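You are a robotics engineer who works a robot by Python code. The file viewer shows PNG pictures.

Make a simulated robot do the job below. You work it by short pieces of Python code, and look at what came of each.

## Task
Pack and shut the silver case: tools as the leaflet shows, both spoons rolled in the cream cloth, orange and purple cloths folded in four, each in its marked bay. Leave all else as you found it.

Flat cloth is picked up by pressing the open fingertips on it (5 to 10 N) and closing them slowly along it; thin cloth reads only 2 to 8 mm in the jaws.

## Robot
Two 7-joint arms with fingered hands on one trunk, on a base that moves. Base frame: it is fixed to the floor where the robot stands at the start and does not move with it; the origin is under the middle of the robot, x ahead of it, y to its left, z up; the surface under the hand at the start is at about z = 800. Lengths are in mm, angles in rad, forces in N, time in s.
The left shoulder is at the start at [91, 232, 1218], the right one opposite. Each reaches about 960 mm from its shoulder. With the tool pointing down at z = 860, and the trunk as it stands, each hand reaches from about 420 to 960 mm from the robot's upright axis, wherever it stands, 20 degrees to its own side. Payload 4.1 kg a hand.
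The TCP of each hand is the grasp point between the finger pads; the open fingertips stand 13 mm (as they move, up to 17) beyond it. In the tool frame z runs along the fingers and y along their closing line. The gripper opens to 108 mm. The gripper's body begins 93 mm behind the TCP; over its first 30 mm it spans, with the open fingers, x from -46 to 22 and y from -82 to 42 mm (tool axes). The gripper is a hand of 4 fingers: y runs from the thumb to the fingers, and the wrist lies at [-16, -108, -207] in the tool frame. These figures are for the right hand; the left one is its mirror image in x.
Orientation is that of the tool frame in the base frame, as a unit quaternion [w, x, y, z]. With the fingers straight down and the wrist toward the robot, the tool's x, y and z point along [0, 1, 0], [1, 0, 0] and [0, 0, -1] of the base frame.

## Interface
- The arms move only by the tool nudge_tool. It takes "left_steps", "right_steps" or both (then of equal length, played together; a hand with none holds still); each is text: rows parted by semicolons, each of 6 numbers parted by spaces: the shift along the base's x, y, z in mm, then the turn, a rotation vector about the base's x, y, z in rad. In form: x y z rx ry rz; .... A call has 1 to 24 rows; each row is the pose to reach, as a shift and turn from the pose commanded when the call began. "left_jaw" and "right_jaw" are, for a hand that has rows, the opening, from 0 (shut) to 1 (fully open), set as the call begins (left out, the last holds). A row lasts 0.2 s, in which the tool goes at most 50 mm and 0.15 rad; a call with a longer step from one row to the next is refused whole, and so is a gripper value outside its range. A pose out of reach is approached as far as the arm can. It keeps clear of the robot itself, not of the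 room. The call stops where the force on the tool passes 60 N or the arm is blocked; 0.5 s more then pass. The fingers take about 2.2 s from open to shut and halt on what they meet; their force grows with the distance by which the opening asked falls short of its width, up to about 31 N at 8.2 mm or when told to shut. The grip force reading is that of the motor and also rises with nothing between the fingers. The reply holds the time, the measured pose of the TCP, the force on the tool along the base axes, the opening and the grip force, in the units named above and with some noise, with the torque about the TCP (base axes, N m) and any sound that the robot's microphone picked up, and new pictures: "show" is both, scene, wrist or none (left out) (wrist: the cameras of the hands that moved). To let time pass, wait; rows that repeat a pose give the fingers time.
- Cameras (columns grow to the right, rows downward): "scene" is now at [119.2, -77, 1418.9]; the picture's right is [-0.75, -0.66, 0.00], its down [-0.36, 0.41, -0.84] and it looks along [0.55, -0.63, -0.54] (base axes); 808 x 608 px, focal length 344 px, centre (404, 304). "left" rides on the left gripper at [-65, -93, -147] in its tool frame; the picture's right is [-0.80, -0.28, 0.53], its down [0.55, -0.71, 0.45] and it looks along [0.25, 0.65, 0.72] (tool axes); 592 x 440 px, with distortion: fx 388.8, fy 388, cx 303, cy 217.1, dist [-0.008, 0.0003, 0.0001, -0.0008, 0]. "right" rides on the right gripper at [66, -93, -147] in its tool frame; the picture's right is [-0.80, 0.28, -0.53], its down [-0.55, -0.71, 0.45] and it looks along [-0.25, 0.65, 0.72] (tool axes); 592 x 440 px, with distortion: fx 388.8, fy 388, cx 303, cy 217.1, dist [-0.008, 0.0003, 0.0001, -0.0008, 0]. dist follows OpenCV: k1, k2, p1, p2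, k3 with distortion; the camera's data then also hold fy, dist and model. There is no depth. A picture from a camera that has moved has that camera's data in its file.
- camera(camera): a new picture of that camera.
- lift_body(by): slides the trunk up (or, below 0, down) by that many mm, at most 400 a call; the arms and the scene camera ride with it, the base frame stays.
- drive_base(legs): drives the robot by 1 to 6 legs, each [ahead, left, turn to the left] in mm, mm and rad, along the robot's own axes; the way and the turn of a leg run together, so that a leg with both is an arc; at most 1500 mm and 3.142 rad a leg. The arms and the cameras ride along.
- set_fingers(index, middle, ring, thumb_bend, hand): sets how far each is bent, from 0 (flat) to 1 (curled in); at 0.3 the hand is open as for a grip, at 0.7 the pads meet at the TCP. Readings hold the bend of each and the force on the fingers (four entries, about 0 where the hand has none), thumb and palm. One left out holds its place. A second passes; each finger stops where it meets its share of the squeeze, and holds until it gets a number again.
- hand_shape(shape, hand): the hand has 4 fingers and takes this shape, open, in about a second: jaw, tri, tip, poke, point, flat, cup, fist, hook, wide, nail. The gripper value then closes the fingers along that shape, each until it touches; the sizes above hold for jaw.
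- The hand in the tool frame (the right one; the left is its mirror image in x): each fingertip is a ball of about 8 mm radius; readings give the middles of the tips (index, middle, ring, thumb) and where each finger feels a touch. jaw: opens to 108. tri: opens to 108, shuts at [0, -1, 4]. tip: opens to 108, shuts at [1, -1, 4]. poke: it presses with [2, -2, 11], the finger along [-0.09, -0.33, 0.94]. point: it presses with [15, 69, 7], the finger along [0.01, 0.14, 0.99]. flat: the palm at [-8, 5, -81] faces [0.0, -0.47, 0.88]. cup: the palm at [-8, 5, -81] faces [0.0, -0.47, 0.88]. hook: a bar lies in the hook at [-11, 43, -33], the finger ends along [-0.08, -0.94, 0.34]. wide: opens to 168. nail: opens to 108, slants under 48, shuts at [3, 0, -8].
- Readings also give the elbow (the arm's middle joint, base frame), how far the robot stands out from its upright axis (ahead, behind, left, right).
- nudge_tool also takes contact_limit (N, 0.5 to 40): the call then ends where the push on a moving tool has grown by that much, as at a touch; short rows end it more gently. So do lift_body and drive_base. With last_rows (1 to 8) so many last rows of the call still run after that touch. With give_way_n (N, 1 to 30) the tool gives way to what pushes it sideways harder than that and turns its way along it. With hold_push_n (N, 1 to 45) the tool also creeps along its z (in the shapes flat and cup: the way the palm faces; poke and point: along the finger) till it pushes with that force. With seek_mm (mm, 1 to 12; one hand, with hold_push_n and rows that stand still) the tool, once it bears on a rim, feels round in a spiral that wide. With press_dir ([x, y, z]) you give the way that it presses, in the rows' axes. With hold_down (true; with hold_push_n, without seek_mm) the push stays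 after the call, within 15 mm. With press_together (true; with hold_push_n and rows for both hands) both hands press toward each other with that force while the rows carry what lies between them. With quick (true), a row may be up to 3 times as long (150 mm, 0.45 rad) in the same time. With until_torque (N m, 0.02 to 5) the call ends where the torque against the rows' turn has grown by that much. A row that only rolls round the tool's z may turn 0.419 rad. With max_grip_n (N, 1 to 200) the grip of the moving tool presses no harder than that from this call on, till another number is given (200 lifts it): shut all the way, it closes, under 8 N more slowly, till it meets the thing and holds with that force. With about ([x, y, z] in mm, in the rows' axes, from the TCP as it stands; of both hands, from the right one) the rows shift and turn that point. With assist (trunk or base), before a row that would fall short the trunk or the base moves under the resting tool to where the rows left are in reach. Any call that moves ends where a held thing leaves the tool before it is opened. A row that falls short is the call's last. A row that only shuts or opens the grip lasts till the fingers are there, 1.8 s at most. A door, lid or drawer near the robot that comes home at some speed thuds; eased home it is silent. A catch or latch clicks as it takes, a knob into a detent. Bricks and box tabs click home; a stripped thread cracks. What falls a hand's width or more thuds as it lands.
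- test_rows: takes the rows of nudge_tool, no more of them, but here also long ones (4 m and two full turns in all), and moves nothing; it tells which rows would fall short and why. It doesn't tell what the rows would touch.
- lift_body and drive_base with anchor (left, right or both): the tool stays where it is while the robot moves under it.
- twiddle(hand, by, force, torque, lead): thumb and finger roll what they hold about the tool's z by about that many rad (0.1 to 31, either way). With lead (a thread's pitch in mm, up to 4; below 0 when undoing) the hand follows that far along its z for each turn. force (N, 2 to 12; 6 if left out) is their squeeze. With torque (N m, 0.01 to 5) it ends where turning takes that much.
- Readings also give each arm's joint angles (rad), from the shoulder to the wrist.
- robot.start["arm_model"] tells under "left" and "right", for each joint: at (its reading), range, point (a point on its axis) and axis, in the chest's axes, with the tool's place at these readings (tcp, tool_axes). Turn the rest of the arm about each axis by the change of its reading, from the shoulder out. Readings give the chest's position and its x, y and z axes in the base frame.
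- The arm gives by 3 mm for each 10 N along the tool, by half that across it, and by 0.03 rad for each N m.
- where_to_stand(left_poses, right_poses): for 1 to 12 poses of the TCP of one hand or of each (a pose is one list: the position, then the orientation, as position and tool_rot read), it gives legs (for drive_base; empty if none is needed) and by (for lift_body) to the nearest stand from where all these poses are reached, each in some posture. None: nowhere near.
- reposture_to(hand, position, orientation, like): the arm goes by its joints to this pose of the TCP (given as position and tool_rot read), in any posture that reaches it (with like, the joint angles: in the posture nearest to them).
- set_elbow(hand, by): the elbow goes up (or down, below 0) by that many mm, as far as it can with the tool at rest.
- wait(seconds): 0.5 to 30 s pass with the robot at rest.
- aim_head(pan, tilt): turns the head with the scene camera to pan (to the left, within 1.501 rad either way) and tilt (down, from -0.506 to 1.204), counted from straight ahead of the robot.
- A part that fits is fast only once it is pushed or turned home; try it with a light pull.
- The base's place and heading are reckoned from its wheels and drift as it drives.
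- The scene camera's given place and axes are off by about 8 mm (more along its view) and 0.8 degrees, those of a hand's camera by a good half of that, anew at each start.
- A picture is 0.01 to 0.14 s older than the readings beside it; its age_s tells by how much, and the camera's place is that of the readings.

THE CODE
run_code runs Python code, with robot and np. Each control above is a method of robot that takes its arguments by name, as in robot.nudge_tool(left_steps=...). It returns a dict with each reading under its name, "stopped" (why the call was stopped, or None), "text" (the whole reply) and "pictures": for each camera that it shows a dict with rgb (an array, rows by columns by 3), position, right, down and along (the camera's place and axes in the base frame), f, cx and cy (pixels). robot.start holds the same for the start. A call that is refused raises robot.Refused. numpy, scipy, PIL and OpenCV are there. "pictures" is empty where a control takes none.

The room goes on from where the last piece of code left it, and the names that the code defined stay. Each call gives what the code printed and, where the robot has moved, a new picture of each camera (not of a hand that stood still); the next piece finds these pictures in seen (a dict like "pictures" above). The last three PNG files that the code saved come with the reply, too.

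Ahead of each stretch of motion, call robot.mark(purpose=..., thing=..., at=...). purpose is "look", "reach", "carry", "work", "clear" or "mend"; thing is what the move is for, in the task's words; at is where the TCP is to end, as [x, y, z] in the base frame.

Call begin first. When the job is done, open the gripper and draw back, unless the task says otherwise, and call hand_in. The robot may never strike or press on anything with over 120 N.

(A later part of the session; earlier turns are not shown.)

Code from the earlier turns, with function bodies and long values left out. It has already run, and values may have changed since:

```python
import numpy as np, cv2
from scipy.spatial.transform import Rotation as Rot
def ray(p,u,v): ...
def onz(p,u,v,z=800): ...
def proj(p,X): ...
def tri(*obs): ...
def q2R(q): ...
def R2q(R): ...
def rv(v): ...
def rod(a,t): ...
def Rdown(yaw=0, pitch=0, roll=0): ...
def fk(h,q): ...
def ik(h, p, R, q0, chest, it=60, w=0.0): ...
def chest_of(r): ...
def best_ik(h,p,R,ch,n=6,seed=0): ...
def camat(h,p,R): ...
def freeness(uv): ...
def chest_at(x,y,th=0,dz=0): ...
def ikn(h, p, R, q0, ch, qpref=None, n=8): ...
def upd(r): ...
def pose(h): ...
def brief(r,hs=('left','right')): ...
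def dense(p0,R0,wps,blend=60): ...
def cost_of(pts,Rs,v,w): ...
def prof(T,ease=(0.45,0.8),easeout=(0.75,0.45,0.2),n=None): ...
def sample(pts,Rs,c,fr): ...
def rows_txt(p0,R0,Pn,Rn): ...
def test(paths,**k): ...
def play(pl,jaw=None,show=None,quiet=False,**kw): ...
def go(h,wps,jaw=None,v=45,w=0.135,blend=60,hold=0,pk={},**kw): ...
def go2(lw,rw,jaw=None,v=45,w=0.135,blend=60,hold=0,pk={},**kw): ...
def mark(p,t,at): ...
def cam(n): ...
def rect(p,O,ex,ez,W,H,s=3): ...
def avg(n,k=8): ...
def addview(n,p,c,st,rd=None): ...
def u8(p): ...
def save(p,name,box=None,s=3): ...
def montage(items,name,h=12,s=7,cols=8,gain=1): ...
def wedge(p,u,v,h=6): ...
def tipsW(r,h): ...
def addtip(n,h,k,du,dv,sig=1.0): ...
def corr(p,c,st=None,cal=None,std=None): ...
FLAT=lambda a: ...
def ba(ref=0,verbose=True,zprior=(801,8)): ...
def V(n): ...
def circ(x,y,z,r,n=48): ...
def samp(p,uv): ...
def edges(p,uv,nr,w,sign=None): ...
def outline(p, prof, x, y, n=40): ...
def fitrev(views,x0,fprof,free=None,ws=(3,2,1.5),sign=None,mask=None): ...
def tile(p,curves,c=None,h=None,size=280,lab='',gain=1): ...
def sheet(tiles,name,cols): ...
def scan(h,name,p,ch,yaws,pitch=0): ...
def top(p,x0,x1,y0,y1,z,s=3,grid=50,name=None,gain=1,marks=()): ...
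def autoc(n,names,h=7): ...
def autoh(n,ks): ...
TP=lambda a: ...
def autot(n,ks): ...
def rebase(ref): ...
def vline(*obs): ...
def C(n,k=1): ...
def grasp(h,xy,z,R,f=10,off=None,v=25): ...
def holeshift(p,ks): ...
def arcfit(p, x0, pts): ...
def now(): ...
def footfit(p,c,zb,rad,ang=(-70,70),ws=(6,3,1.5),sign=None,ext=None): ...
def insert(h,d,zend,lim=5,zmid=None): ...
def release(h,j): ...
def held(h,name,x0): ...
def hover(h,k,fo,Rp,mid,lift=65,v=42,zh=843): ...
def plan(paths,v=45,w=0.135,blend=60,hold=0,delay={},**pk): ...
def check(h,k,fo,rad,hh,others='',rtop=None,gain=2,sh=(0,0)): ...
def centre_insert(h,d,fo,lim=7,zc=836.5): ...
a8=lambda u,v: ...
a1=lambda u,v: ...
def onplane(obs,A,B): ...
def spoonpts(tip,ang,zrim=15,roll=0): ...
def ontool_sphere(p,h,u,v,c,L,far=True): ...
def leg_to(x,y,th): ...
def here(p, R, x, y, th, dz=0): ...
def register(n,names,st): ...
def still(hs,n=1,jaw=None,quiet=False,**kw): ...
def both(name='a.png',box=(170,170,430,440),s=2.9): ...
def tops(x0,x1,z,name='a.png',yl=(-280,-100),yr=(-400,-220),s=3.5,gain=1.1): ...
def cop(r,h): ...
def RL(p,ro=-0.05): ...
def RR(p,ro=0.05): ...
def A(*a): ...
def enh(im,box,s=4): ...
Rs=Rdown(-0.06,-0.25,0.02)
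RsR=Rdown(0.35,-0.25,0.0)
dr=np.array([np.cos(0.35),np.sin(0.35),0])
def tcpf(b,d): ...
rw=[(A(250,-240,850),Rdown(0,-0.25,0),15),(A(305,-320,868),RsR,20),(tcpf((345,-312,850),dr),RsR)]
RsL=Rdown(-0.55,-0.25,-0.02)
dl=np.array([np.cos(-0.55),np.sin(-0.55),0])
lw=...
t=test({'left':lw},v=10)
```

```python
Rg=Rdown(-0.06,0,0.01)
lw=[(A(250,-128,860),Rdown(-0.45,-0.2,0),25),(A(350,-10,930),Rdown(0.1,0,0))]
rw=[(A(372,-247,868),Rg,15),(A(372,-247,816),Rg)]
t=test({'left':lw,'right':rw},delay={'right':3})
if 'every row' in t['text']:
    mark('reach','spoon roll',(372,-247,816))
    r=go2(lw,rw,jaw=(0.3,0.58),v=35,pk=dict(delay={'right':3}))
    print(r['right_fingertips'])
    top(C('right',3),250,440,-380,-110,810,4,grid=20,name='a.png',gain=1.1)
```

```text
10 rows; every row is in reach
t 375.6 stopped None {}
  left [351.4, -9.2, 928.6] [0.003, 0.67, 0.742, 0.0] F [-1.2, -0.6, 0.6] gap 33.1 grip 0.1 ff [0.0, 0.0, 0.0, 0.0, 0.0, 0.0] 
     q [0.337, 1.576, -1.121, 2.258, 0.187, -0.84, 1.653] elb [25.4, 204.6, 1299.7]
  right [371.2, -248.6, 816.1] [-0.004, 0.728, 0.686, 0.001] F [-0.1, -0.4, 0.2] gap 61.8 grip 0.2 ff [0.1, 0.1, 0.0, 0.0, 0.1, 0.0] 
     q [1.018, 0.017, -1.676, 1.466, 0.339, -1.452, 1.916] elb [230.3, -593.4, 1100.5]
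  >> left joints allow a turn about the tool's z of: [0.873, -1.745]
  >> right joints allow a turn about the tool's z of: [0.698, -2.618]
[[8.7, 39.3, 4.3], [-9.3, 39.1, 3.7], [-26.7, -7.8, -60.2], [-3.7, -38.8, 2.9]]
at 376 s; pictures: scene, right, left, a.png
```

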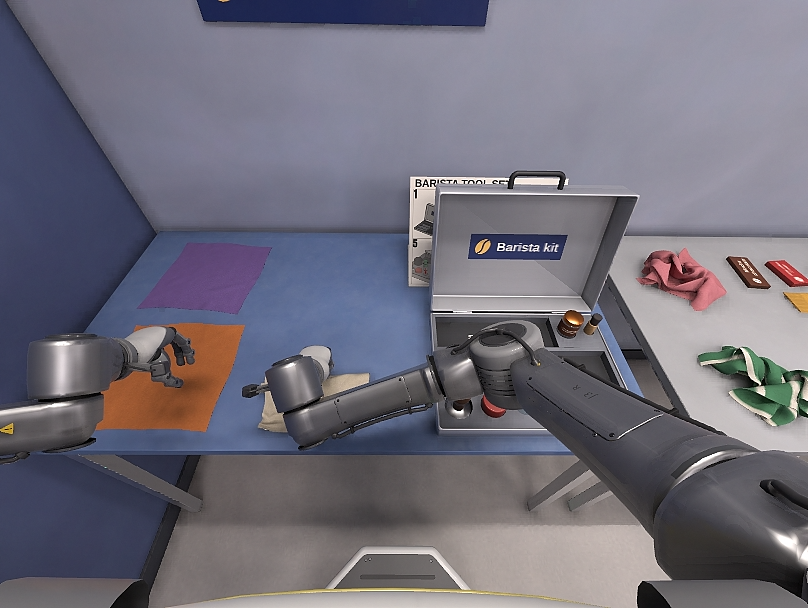

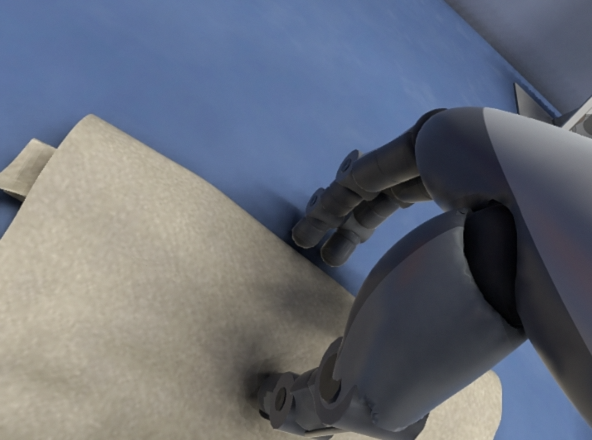

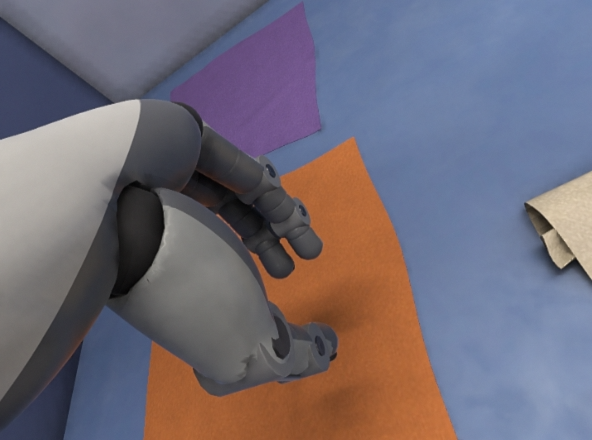

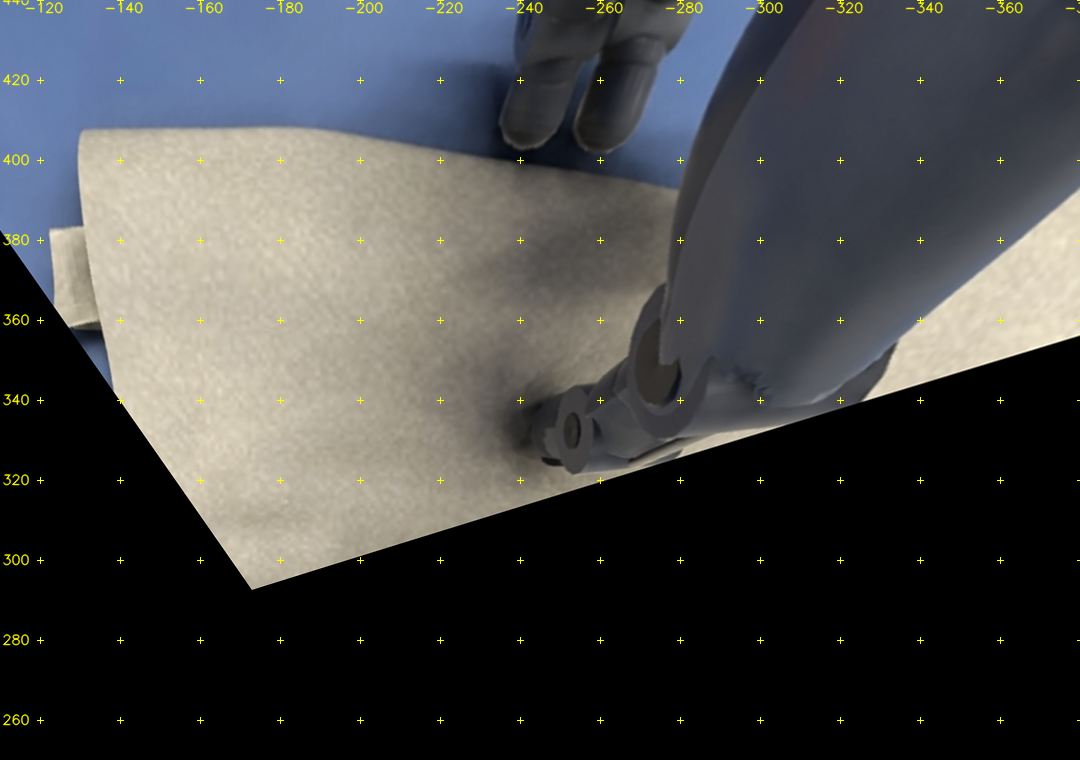

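```python
r=go('right',[(A(371.5,-248,814.6),Rg)],quiet=True)
r=still(('right',),1,jaw=0,max_grip_n=7)
print(r['text'][-900:])
top(C('right',3),280,440,-380,-110,812,4,grid=20,name='a.png',gain=1.1)
```

```text
t 377.4 stopped None {}
  right [373.2, -247.8, 814.0] [-0.001, 0.729, 0.685, 0.005] F [1.5, -0.3, 0.0] gap 32.2 grip 0.1 ff [0.1, 0.0, 0.0, 0.0, 0.1, 0.0] 
     q [1.016, 0.012, -1.681, 1.456, 0.33, -1.449, 1.92] elb [228.7, -588.3, 1098.3]
  >> right joints allow a turn about the tool's z of: [0.698, -2.618]
   tips [[9.3, 21.7, 3.9], [-9.4, 22.3, 3.3], [-26.7, -7.8, -60.2], [-1.7, -26.2, 2.5]]
 [373.2, -247.8, 814.0]
right_tool_rot: [-0.001, 0.729, 0.685, 0.005]
right_wrist_force: [1.5, -0.3, 0.0]
right_mean force: [-0.27, -0.02, 0.23]
right_wrist_torque: [0.03, 0.02, 0.01]
right_finger_gap: 32.2
right_grip_force: 0.1
right_shape: tri
right_bend: [0.59, 0.59, 0.95, 0.57]
right_finger forces: [0.1, 0.0, 0.0, 0.0, 0.1, 0.0]
right_fingertips: [[9.3, 21.7, 3.9], [-9.4, 22.3, 3.3], [-26.7, -7.8, -60.2], [-1.7, -26.2, 2.5]]
right_joint angles: [1.016, 0.012, -1.681, 1.456, 0.33, -1.449, 1.92]
right_elbow: [228.7, -588.3, 1098.3]
right joints allow a turn about the tool's z of: [0.698, -2.618]
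trunk travel left (down, up): [-820.0, 120.0]
robot x, y, heading: [-149.7, -402.9, -0.072]
stands out: [575.0, 289.0, 696.0, 310.0]
chest position: [-147.6, -401.6, 1313.6]
chest axes: [[0.9976, -0.0685, -0.0031], [0.0685, 0.9976, -0.0026], [0.0033, 0.0023, 1.0]]
head pan, tilt: [0.002, 0.852]
at 378 s; pictures: scene, right, a.png
```

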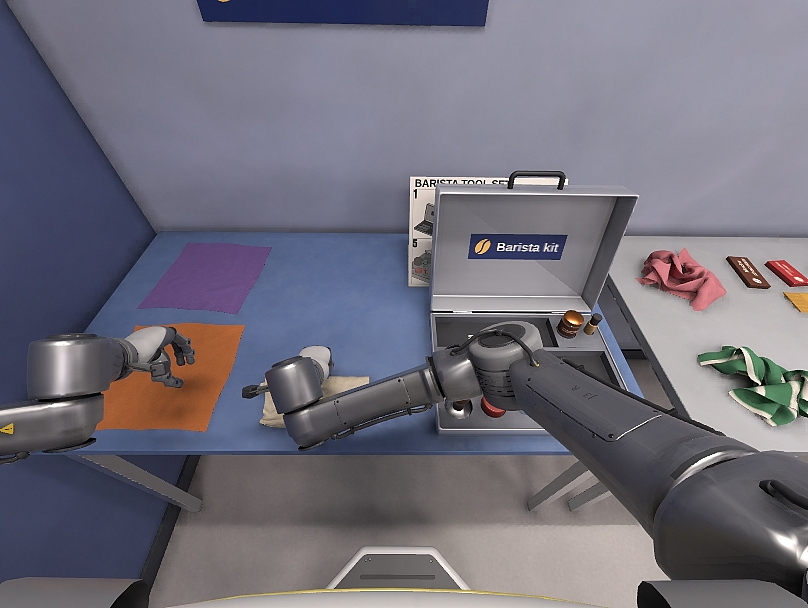

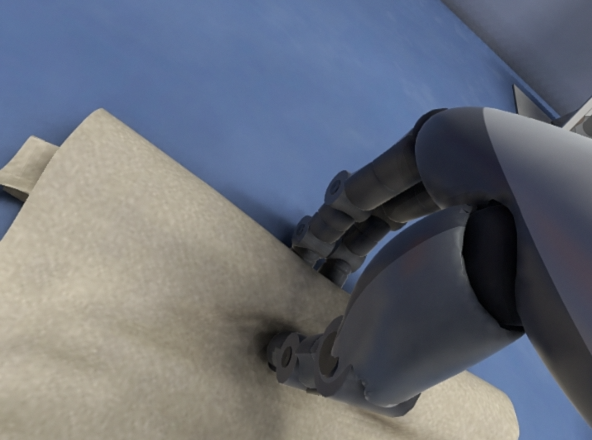

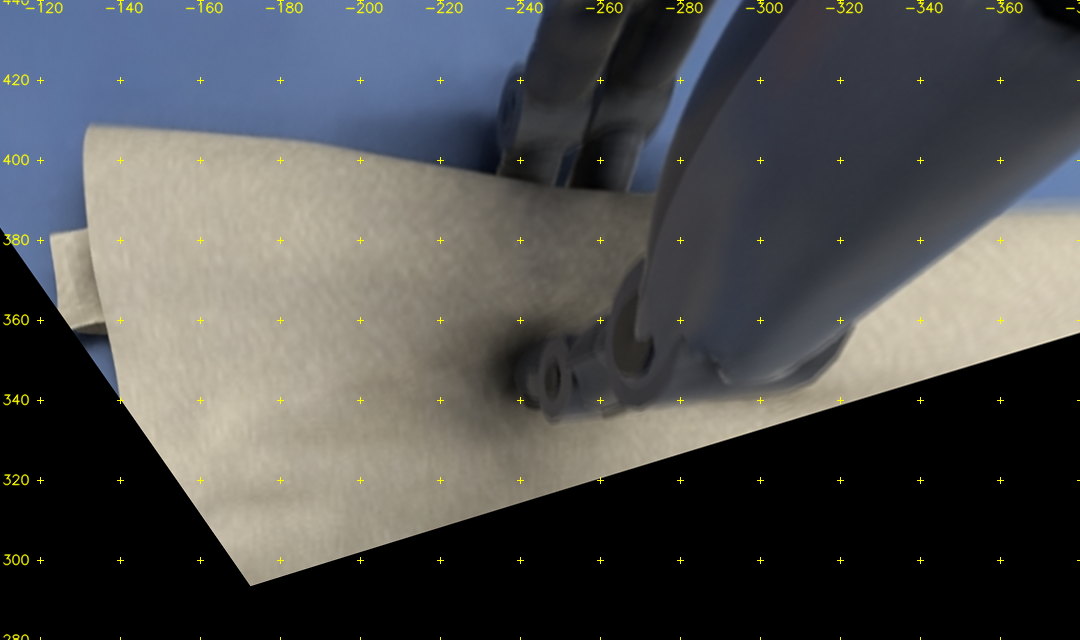

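```python
r=still(('right',),4,jaw=0,max_grip_n=7)
top(C('right',3),280,440,-380,-110,812,4,grid=20,name='a.png',gain=1.1)
```

```text
t 381.4 stopped None {}
  right [373.2, -247.8, 813.9] [-0.001, 0.729, 0.685, 0.005] F [0.0, 0.4, 0.7] gap 0.3 grip 6.8 ff [0.4, 0.1, 0.0, 0.0, 0.1, 0.0] 
     q [1.016, 0.012, -1.681, 1.456, 0.33, -1.449, 1.92] elb [228.7, -588.3, 1098.3]
  >> right joints allow a turn about the tool's z of: [0.698, -2.618]
   tips [[8.5, 1.4, 3.2], [-9.9, 1.8, 4.0], [-26.8, -4.5, -70.6], [-0.4, -14.8, 2.9]]
at 382 s; pictures: scene, right, a.png
```

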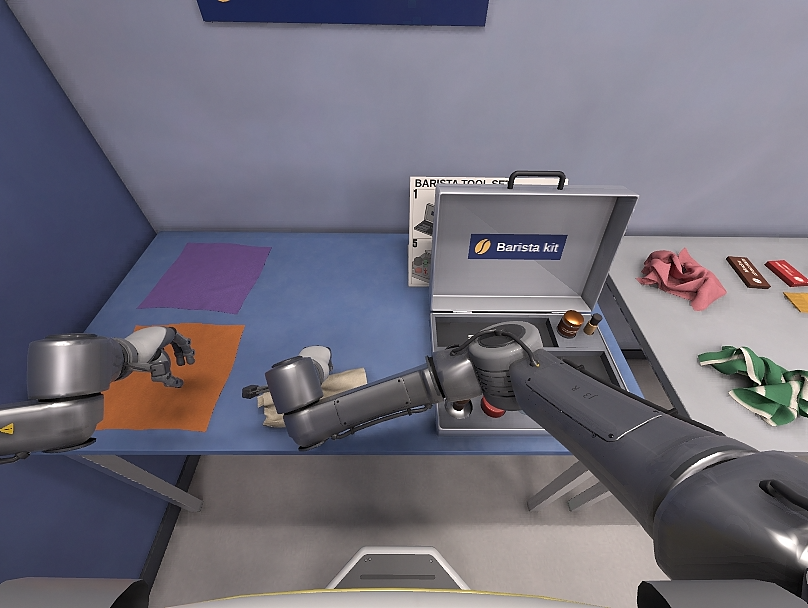

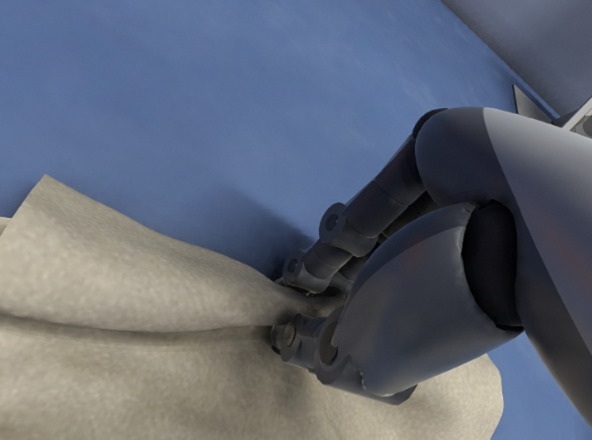

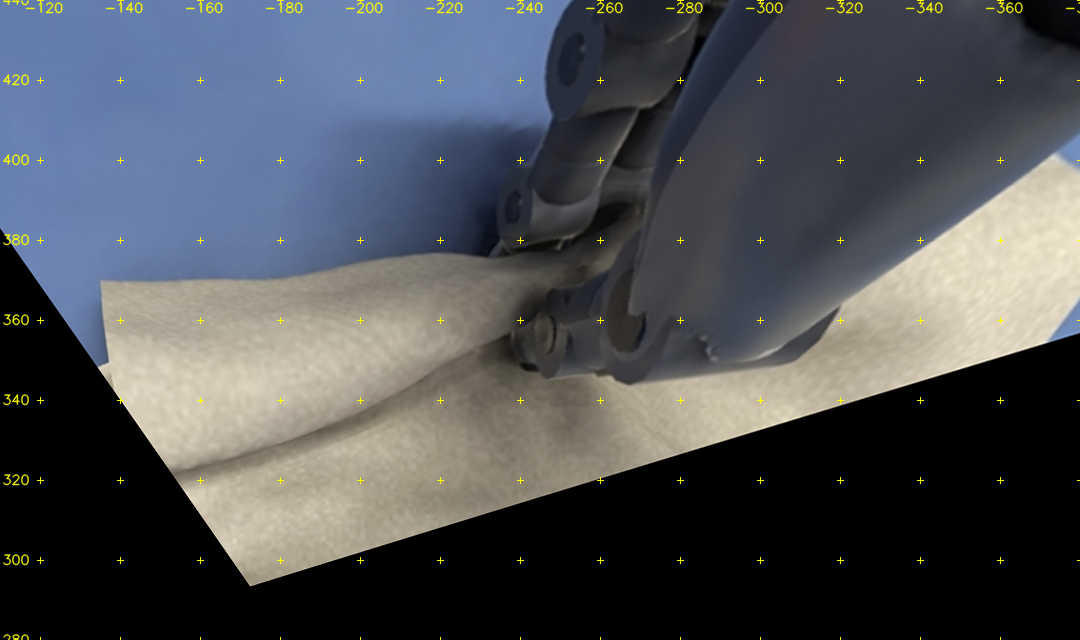

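```python
save(C('left',4),'b.png',(420,130,592,440),4)
top(C('scene',4),250,440,-400,-100,812,4,grid=20,name='a.png')
```

```text
at 385 s; pictures: b.png, a.png
```

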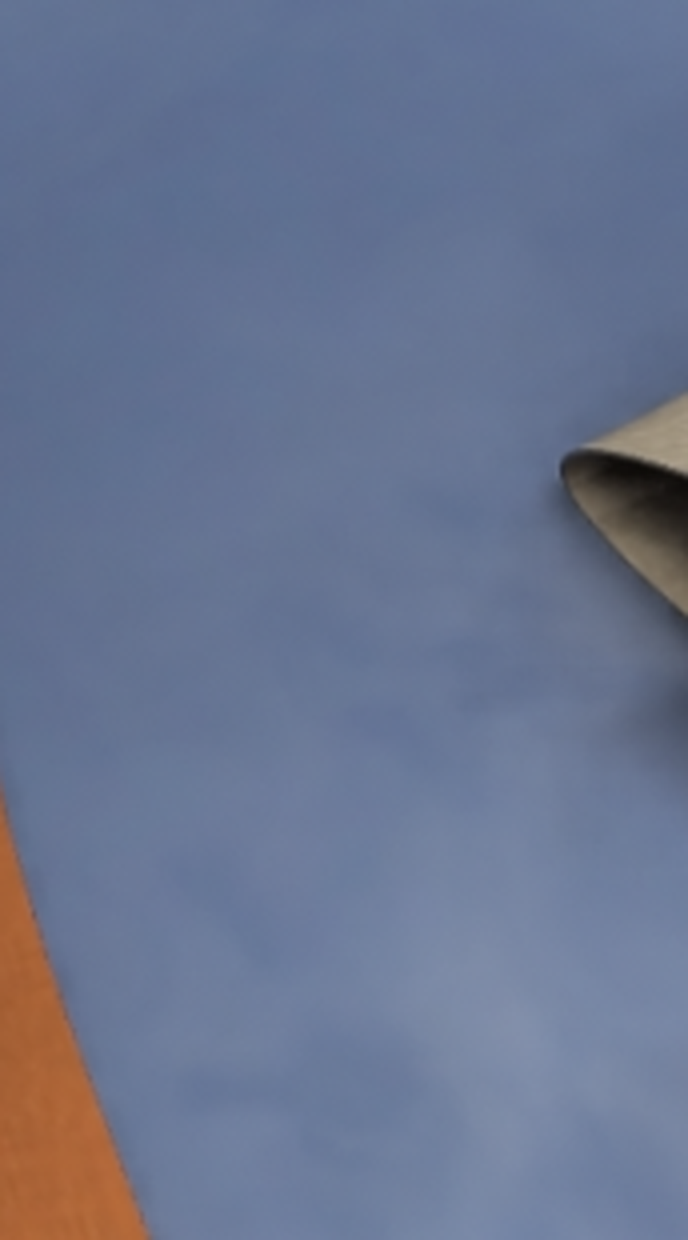

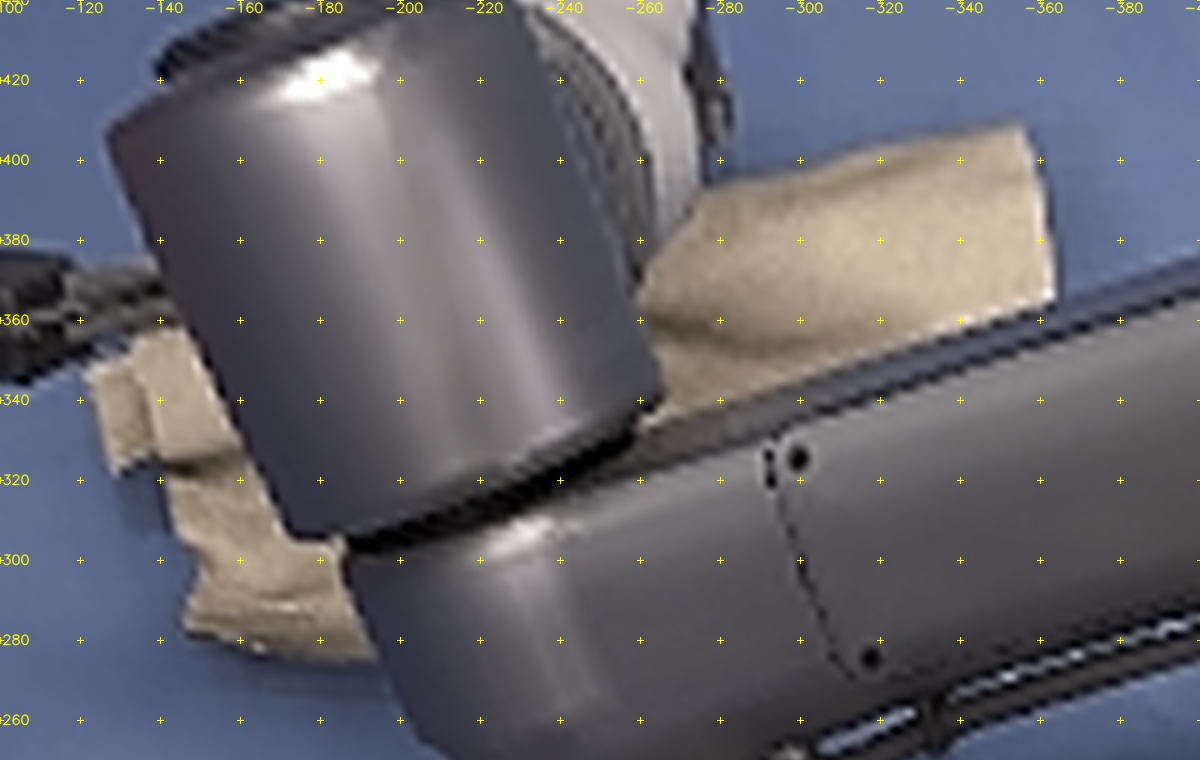

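```python
mark('carry','spoon roll',(400,-262,905))
r0=upd(robot.wait(seconds=0.5));print(r0['right_wrist_force'],r0['right_fingertips'],r0['right_grip_force'])
Rc=Rdown(-0.28,0,0.0)
r=go('right',[(A(373,-248,835),Rg,10),(A(378,-252,870),Rdown(-0.17,0,0),15),(A(395,-262,912),Rc)],v=16,hold=2)
print(r['right_fingertips'],r.get('right_mean force'))
save(C('left',3),'b.png',(300,0,592,440),3)
save(C('scene',3),'a.png',(200,280,460,460),5)
```

```text
[-0.6, 0.1, -0.7] [[8.5, 1.4, 3.2], [-9.9, 1.8, 4.0], [-26.8, -4.5, -70.6], [-0.4, -14.8, 2.9]] 7.3
t 388.0 stopped None {}
  right [392.6, -262.0, 911.7] [-0.002, 0.8, 0.6, 0.002] F [0.7, -1.0, -1.3] gap 0.2 grip 7.0 ff [0.3, 0.1, 0.1, 0.0, 0.0, 0.1] 
     q [1.1, 0.033, -1.491, 1.588, 0.454, -1.74, 1.979] elb [249.0, -588.7, 1131.1]
  >> right joints allow a turn about the tool's z of: [1.396, -1.745]
[[8.5, 1.4, 3.2], [-9.9, 1.8, 4.0], [-26.8, -4.5, -70.6], [-0.4, -14.8, 2.9]] [0.03, -0.17, -1.03]
at 388 s; pictures: scene, right, b.png, a.png
```

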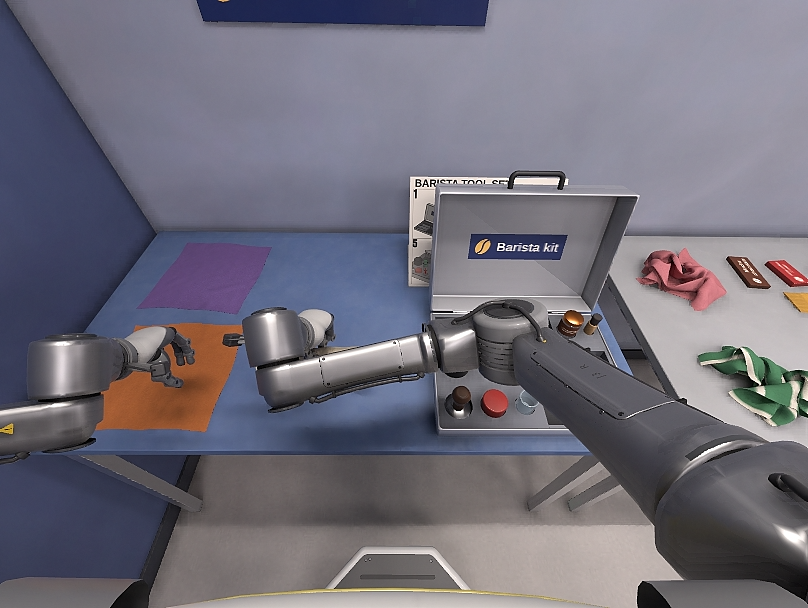

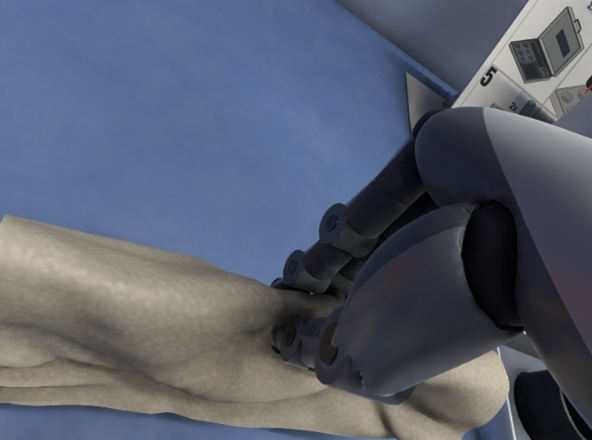

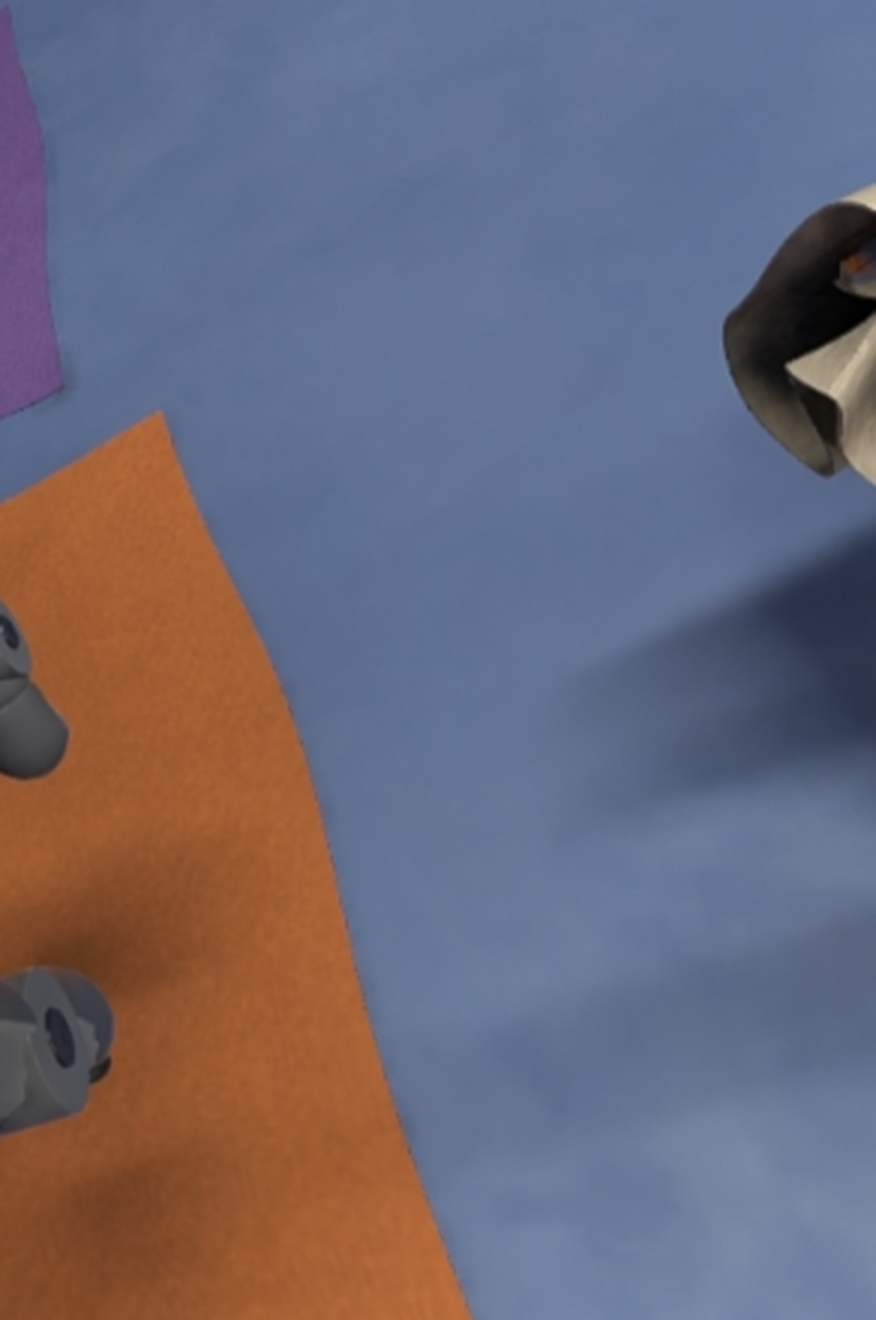

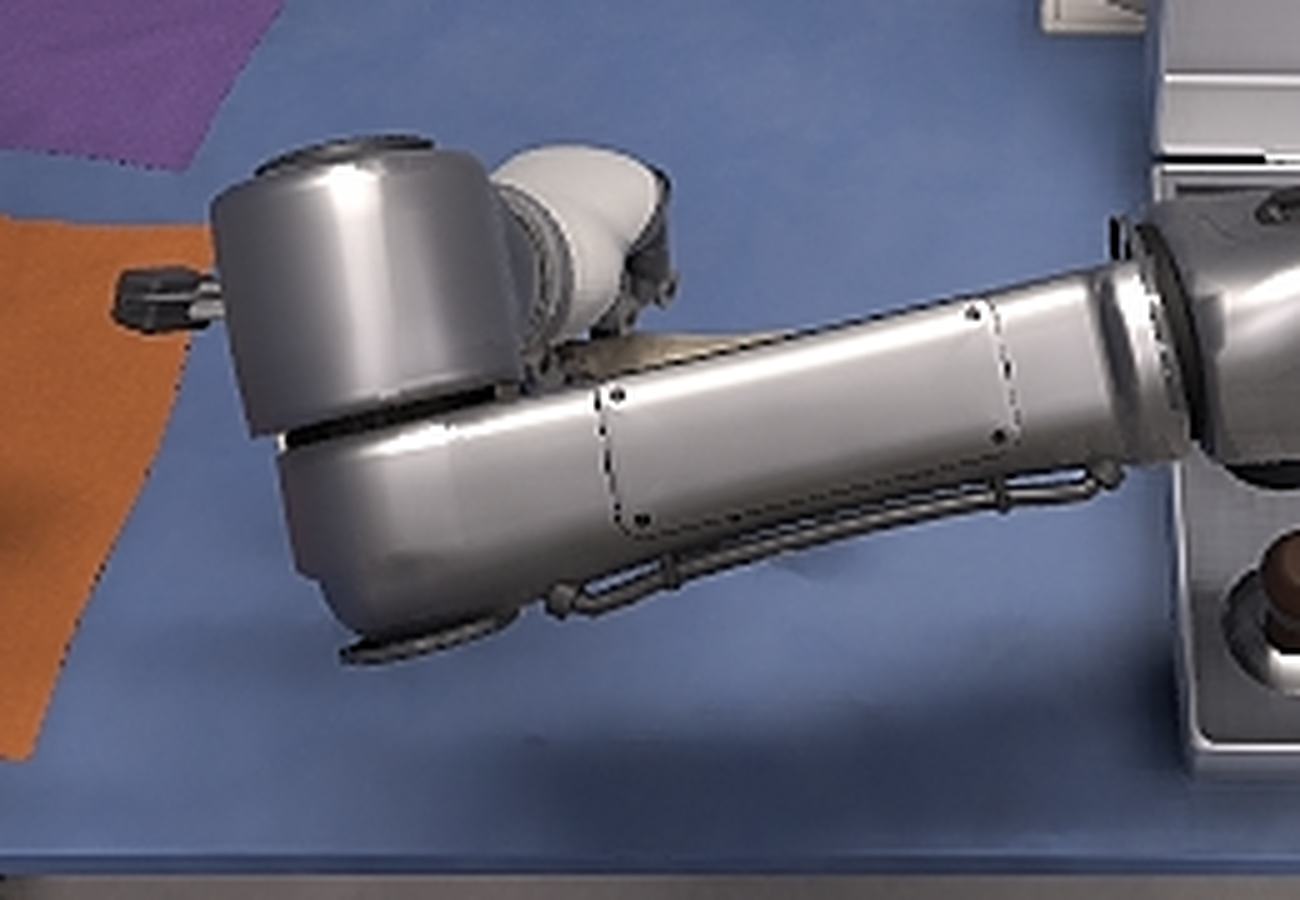

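```python
def campose(h,p,R):
    s=-1 if h=='left' else 1
    c=p+R@np.array([s*65.5,-93,-147]);al=R@np.array([-s*0.25,0.65,0.72]);ri=R@np.array([-0.8,s*0.28,-s*0.53]);dn=R@np.array([-s*0.55,-0.71,0.45])
    return c,al,ri,dn
def pix(h,p,R,X):
    c,al,ri,dn=campose(h,p,R);d=np.array(X,float)-c
    return np.round([303+388*d@ri/(d@al),217+388*d@dn/(d@al)]),np.round(c)
for p,R in [(A(420,40,900),Rdown(-0.6,0.2,0)),(A(440,60,860),Rdown(-0.5,0.3,0.3)),(A(430,50,860),Rdown(-0.6,0.3,0)),(A(440,40,850),Rdown(-0.5,0.45,0))]:
    print([pix('left',p,R,X)[0].tolist() for X in [(395,-150,915),(380,-150,830),(392,-262,905),(430,-150,810),(330,-150,810)]],campose('left',p,R)[0].round())
    test({'left':[(p,R)]})
```

```text
[[523.0, -15.0], [583.0, 107.0], [615.0, -126.0], [509.0, 130.0], [697.0, 132.0]] [ 284.   54. 1026.]
8 rows; every row is in reach
[[509.0, -278.0], [669.0, -111.0], [666.0, -511.0], [568.0, -21.0], [908.0, -165.0]] [278.  39. 949.]
9 rows; every row is in reach
[[532.0, -100.0], [607.0, 50.0], [634.0, -196.0], [524.0, 91.0], [746.0, 63.0]] [284.  71. 973.]
8 rows; every row is in reach
[[573.0, -118.0], [672.0, 53.0], [716.0, -223.0], [573.0, 105.0], [865.0, 66.0]] [279.  53. 942.]
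8 rows; every row is in reach
at 388 s; pictures: scene
```

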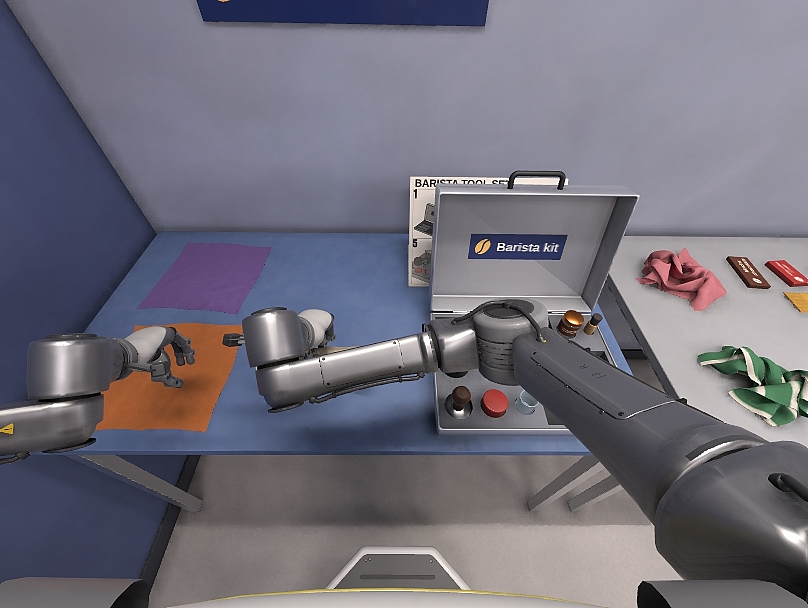

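```python
import itertools
p0,R0=pose('left');best=[]
X=[(395,-150,925),(370,-150,830),(440,-150,805),(335,-150,805),(392,-370,900)]
for x,y,z,yw,pi,ro in itertools.product([380,420,460],[-30,10,50],[870,900,930],[0,-0.3,-0.6,-0.9],[0,0.25,0.5],[0,-0.3,-0.6]):
    p=A(x,y,z);R=Rdown(yw,pi,ro);px=np.array([pix('left',p,R,q)[0] for q in X]);c=campose('left',p,R)[0]
    if px[:,0].min()<345 or px[:,0].max()>585 or px[:,1].min()<5 or px[:,1].max()>430: continue
    d=np.array([390,-150,870.])-c;ang=np.arccos(-d[1]/np.linalg.norm(d))
    cost=np.linalg.norm(p-p0)/300+Rot.from_matrix(R@R0.T).magnitude()+2*ang
    best.append((round(cost,2),round(ang,2),(x,y,z,yw,pi,ro),px.astype(int).tolist()))
best.sort();
for b in best[:8]: print(b)
```

```text
(np.float64(2.25), np.float64(0.38), (420, 50, 870, -0.9, 0.5, -0.6), [[496, 112], [510, 236], [424, 241], [554, 277], [548, 105]])
(np.float64(2.29), np.float64(0.43), (420, 10, 870, -0.9, 0.5, -0.6), [[479, 121], [496, 257], [404, 259], [544, 303], [541, 110]])
(np.float64(2.32), np.float64(0.45), (380, 50, 870, -0.9, 0.5, -0.6), [[442, 109], [460, 224], [385, 231], [499, 262], [510, 103]])
(np.float64(2.33), np.float64(0.43), (420, 50, 870, -0.9, 0.25, -0.6), [[471, 70], [477, 191], [393, 196], [514, 227], [508, 43]])
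(np.float64(2.34), np.float64(0.45), (420, 50, 900, -0.9, 0.5, -0.6), [[490, 152], [504, 269], [421, 269], [546, 309], [543, 131]])
(np.float64(2.34), np.float64(0.61), (380, 50, 900, -0.6, 0.25, -0.6), [[489, 117], [489, 234], [414, 223], [523, 277], [584, 83]])
(np.float64(2.35), np.float64(0.47), (380, 50, 870, -0.9, 0.25, -0.6), [[416, 64], [429, 180], [354, 186], [464, 214], [472, 41]])
(np.float64(2.35), np.float64(0.62), (380, 10, 870, -0.6, 0.25, -0.6), [[470, 88], [473, 226], [392, 215], [511, 275], [582, 61]])
at 388 s; pictures: none, as the robot has not moved
```

```python
w=[(A(400,30,895),Rdown(-0.65,0.25,-0.6))]
t=test({'left':w})
if 'every row' in t['text']:
    mark('look','spoon roll',w[0][0])
    r=go('left',w)
    l=C('left',4);save(l,'b.png',(340,30,592,330),4.5)
```

```text
10 rows; every row is in reach
t 390.5 stopped None {}
  left [398.9, 30.4, 894.5] [0.235, 0.833, 0.453, -0.213] F [0.2, 0.0, 0.1] gap 33.2 grip 0.1 ff [0.1, 0.0, 0.0, 0.0, 0.1, 0.1] 
     q [0.562, 1.403, -1.456, 1.306, 0.188, 0.848, 1.52] elb [82.3, 180.5, 1252.1]
  >> left joints allow a turn about the tool's z of: [1.047, -1.222]
at 391 s; pictures: scene, left, b.png
```

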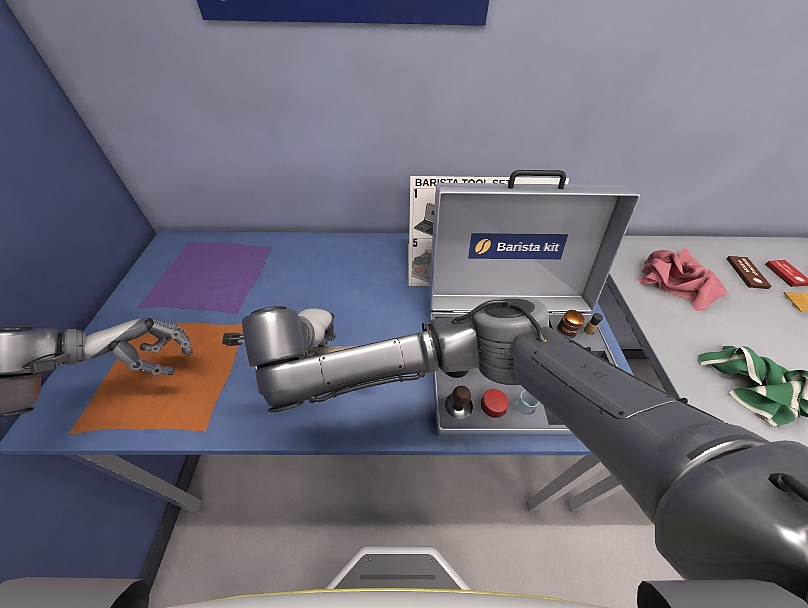

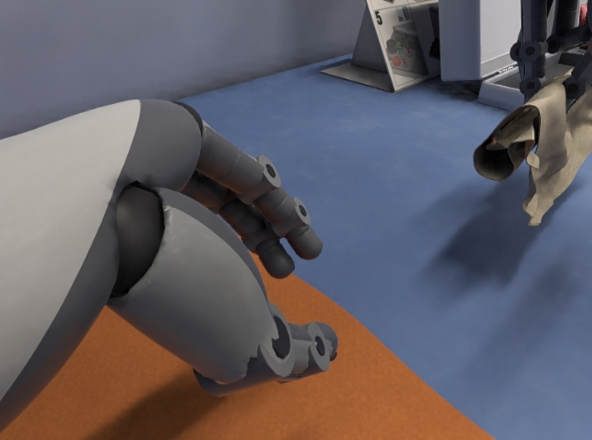

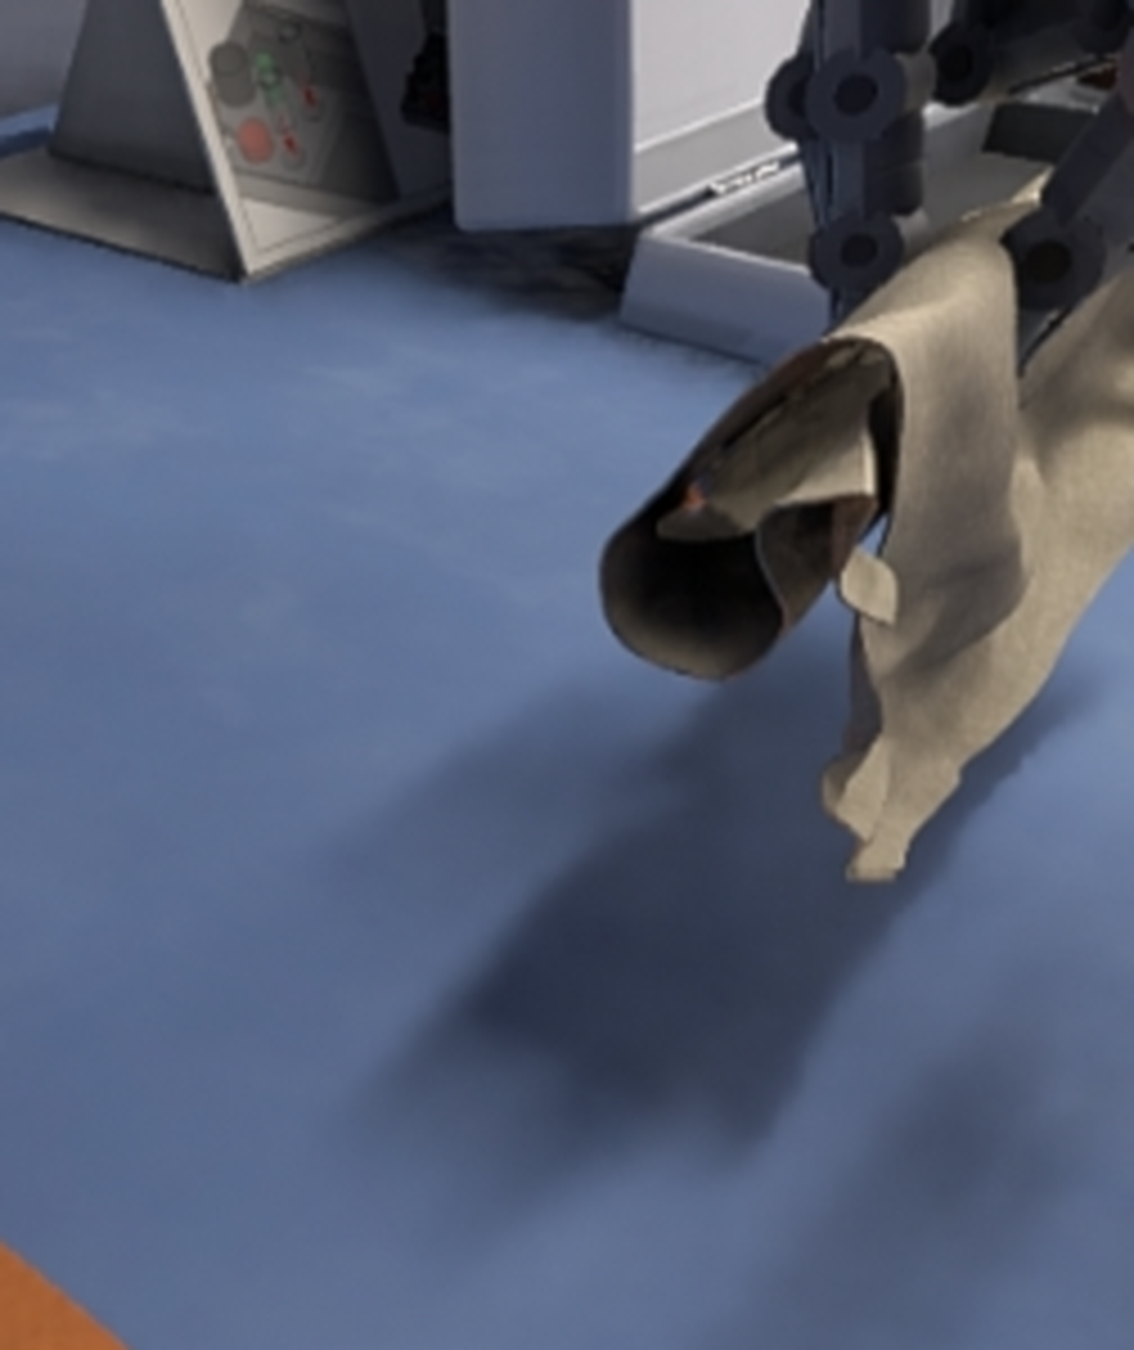

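```python
mark('work','spoon roll: wind the last turn under',(362,-258,822))
w=[(A(440,-264,905),Rc,12),(A(442,-264,884),Rc,8),(A(405,-261,858),Rc,10),(A(372,-259,838),Rc)]
r=go('right',w,v=18)
l=C('left',3);save(l,'b.png',(380,80,592,330),4.5)
r=go('right',[(A(360,-258,826),Rc,4),(A(357,-258,818),Rc)],v=8,hold=1)
l=C('left',3);save(l,'c.png',(380,120,592,370),4.5)
```

```text
t 393.2 stopped None {}
  right [371.4, -255.7, 839.5] [-0.002, 0.797, 0.604, 0.0] F [-1.1, 0.6, -1.5] gap 0.2 grip 8.0 ff [0.2, 0.0, 0.0, 0.1, 0.0, 0.0] 
     q [1.007, -0.014, -1.6, 1.477, 0.374, -1.641, 2.023] elb [226.5, -582.1, 1096.6]
  >> right joints allow a turn about the tool's z of: [0.698, -2.967]
t 395.1 stopped None {}
  right [357.6, -259.2, 817.2] [0.001, 0.8, 0.6, 0.002] F [-0.5, -1.1, -0.8] gap 0.2 grip 6.8 ff [0.2, 0.1, 0.1, 0.0, 0.1, 0.0] 
     q [0.963, -0.021, -1.635, 1.464, 0.333, -1.635, 2.053] elb [214.4, -583.0, 1082.6]
  >> right joints allow a turn about the tool's z of: [0.524, -2.967]
at 395 s; pictures: scene, right, b.png, c.png
```

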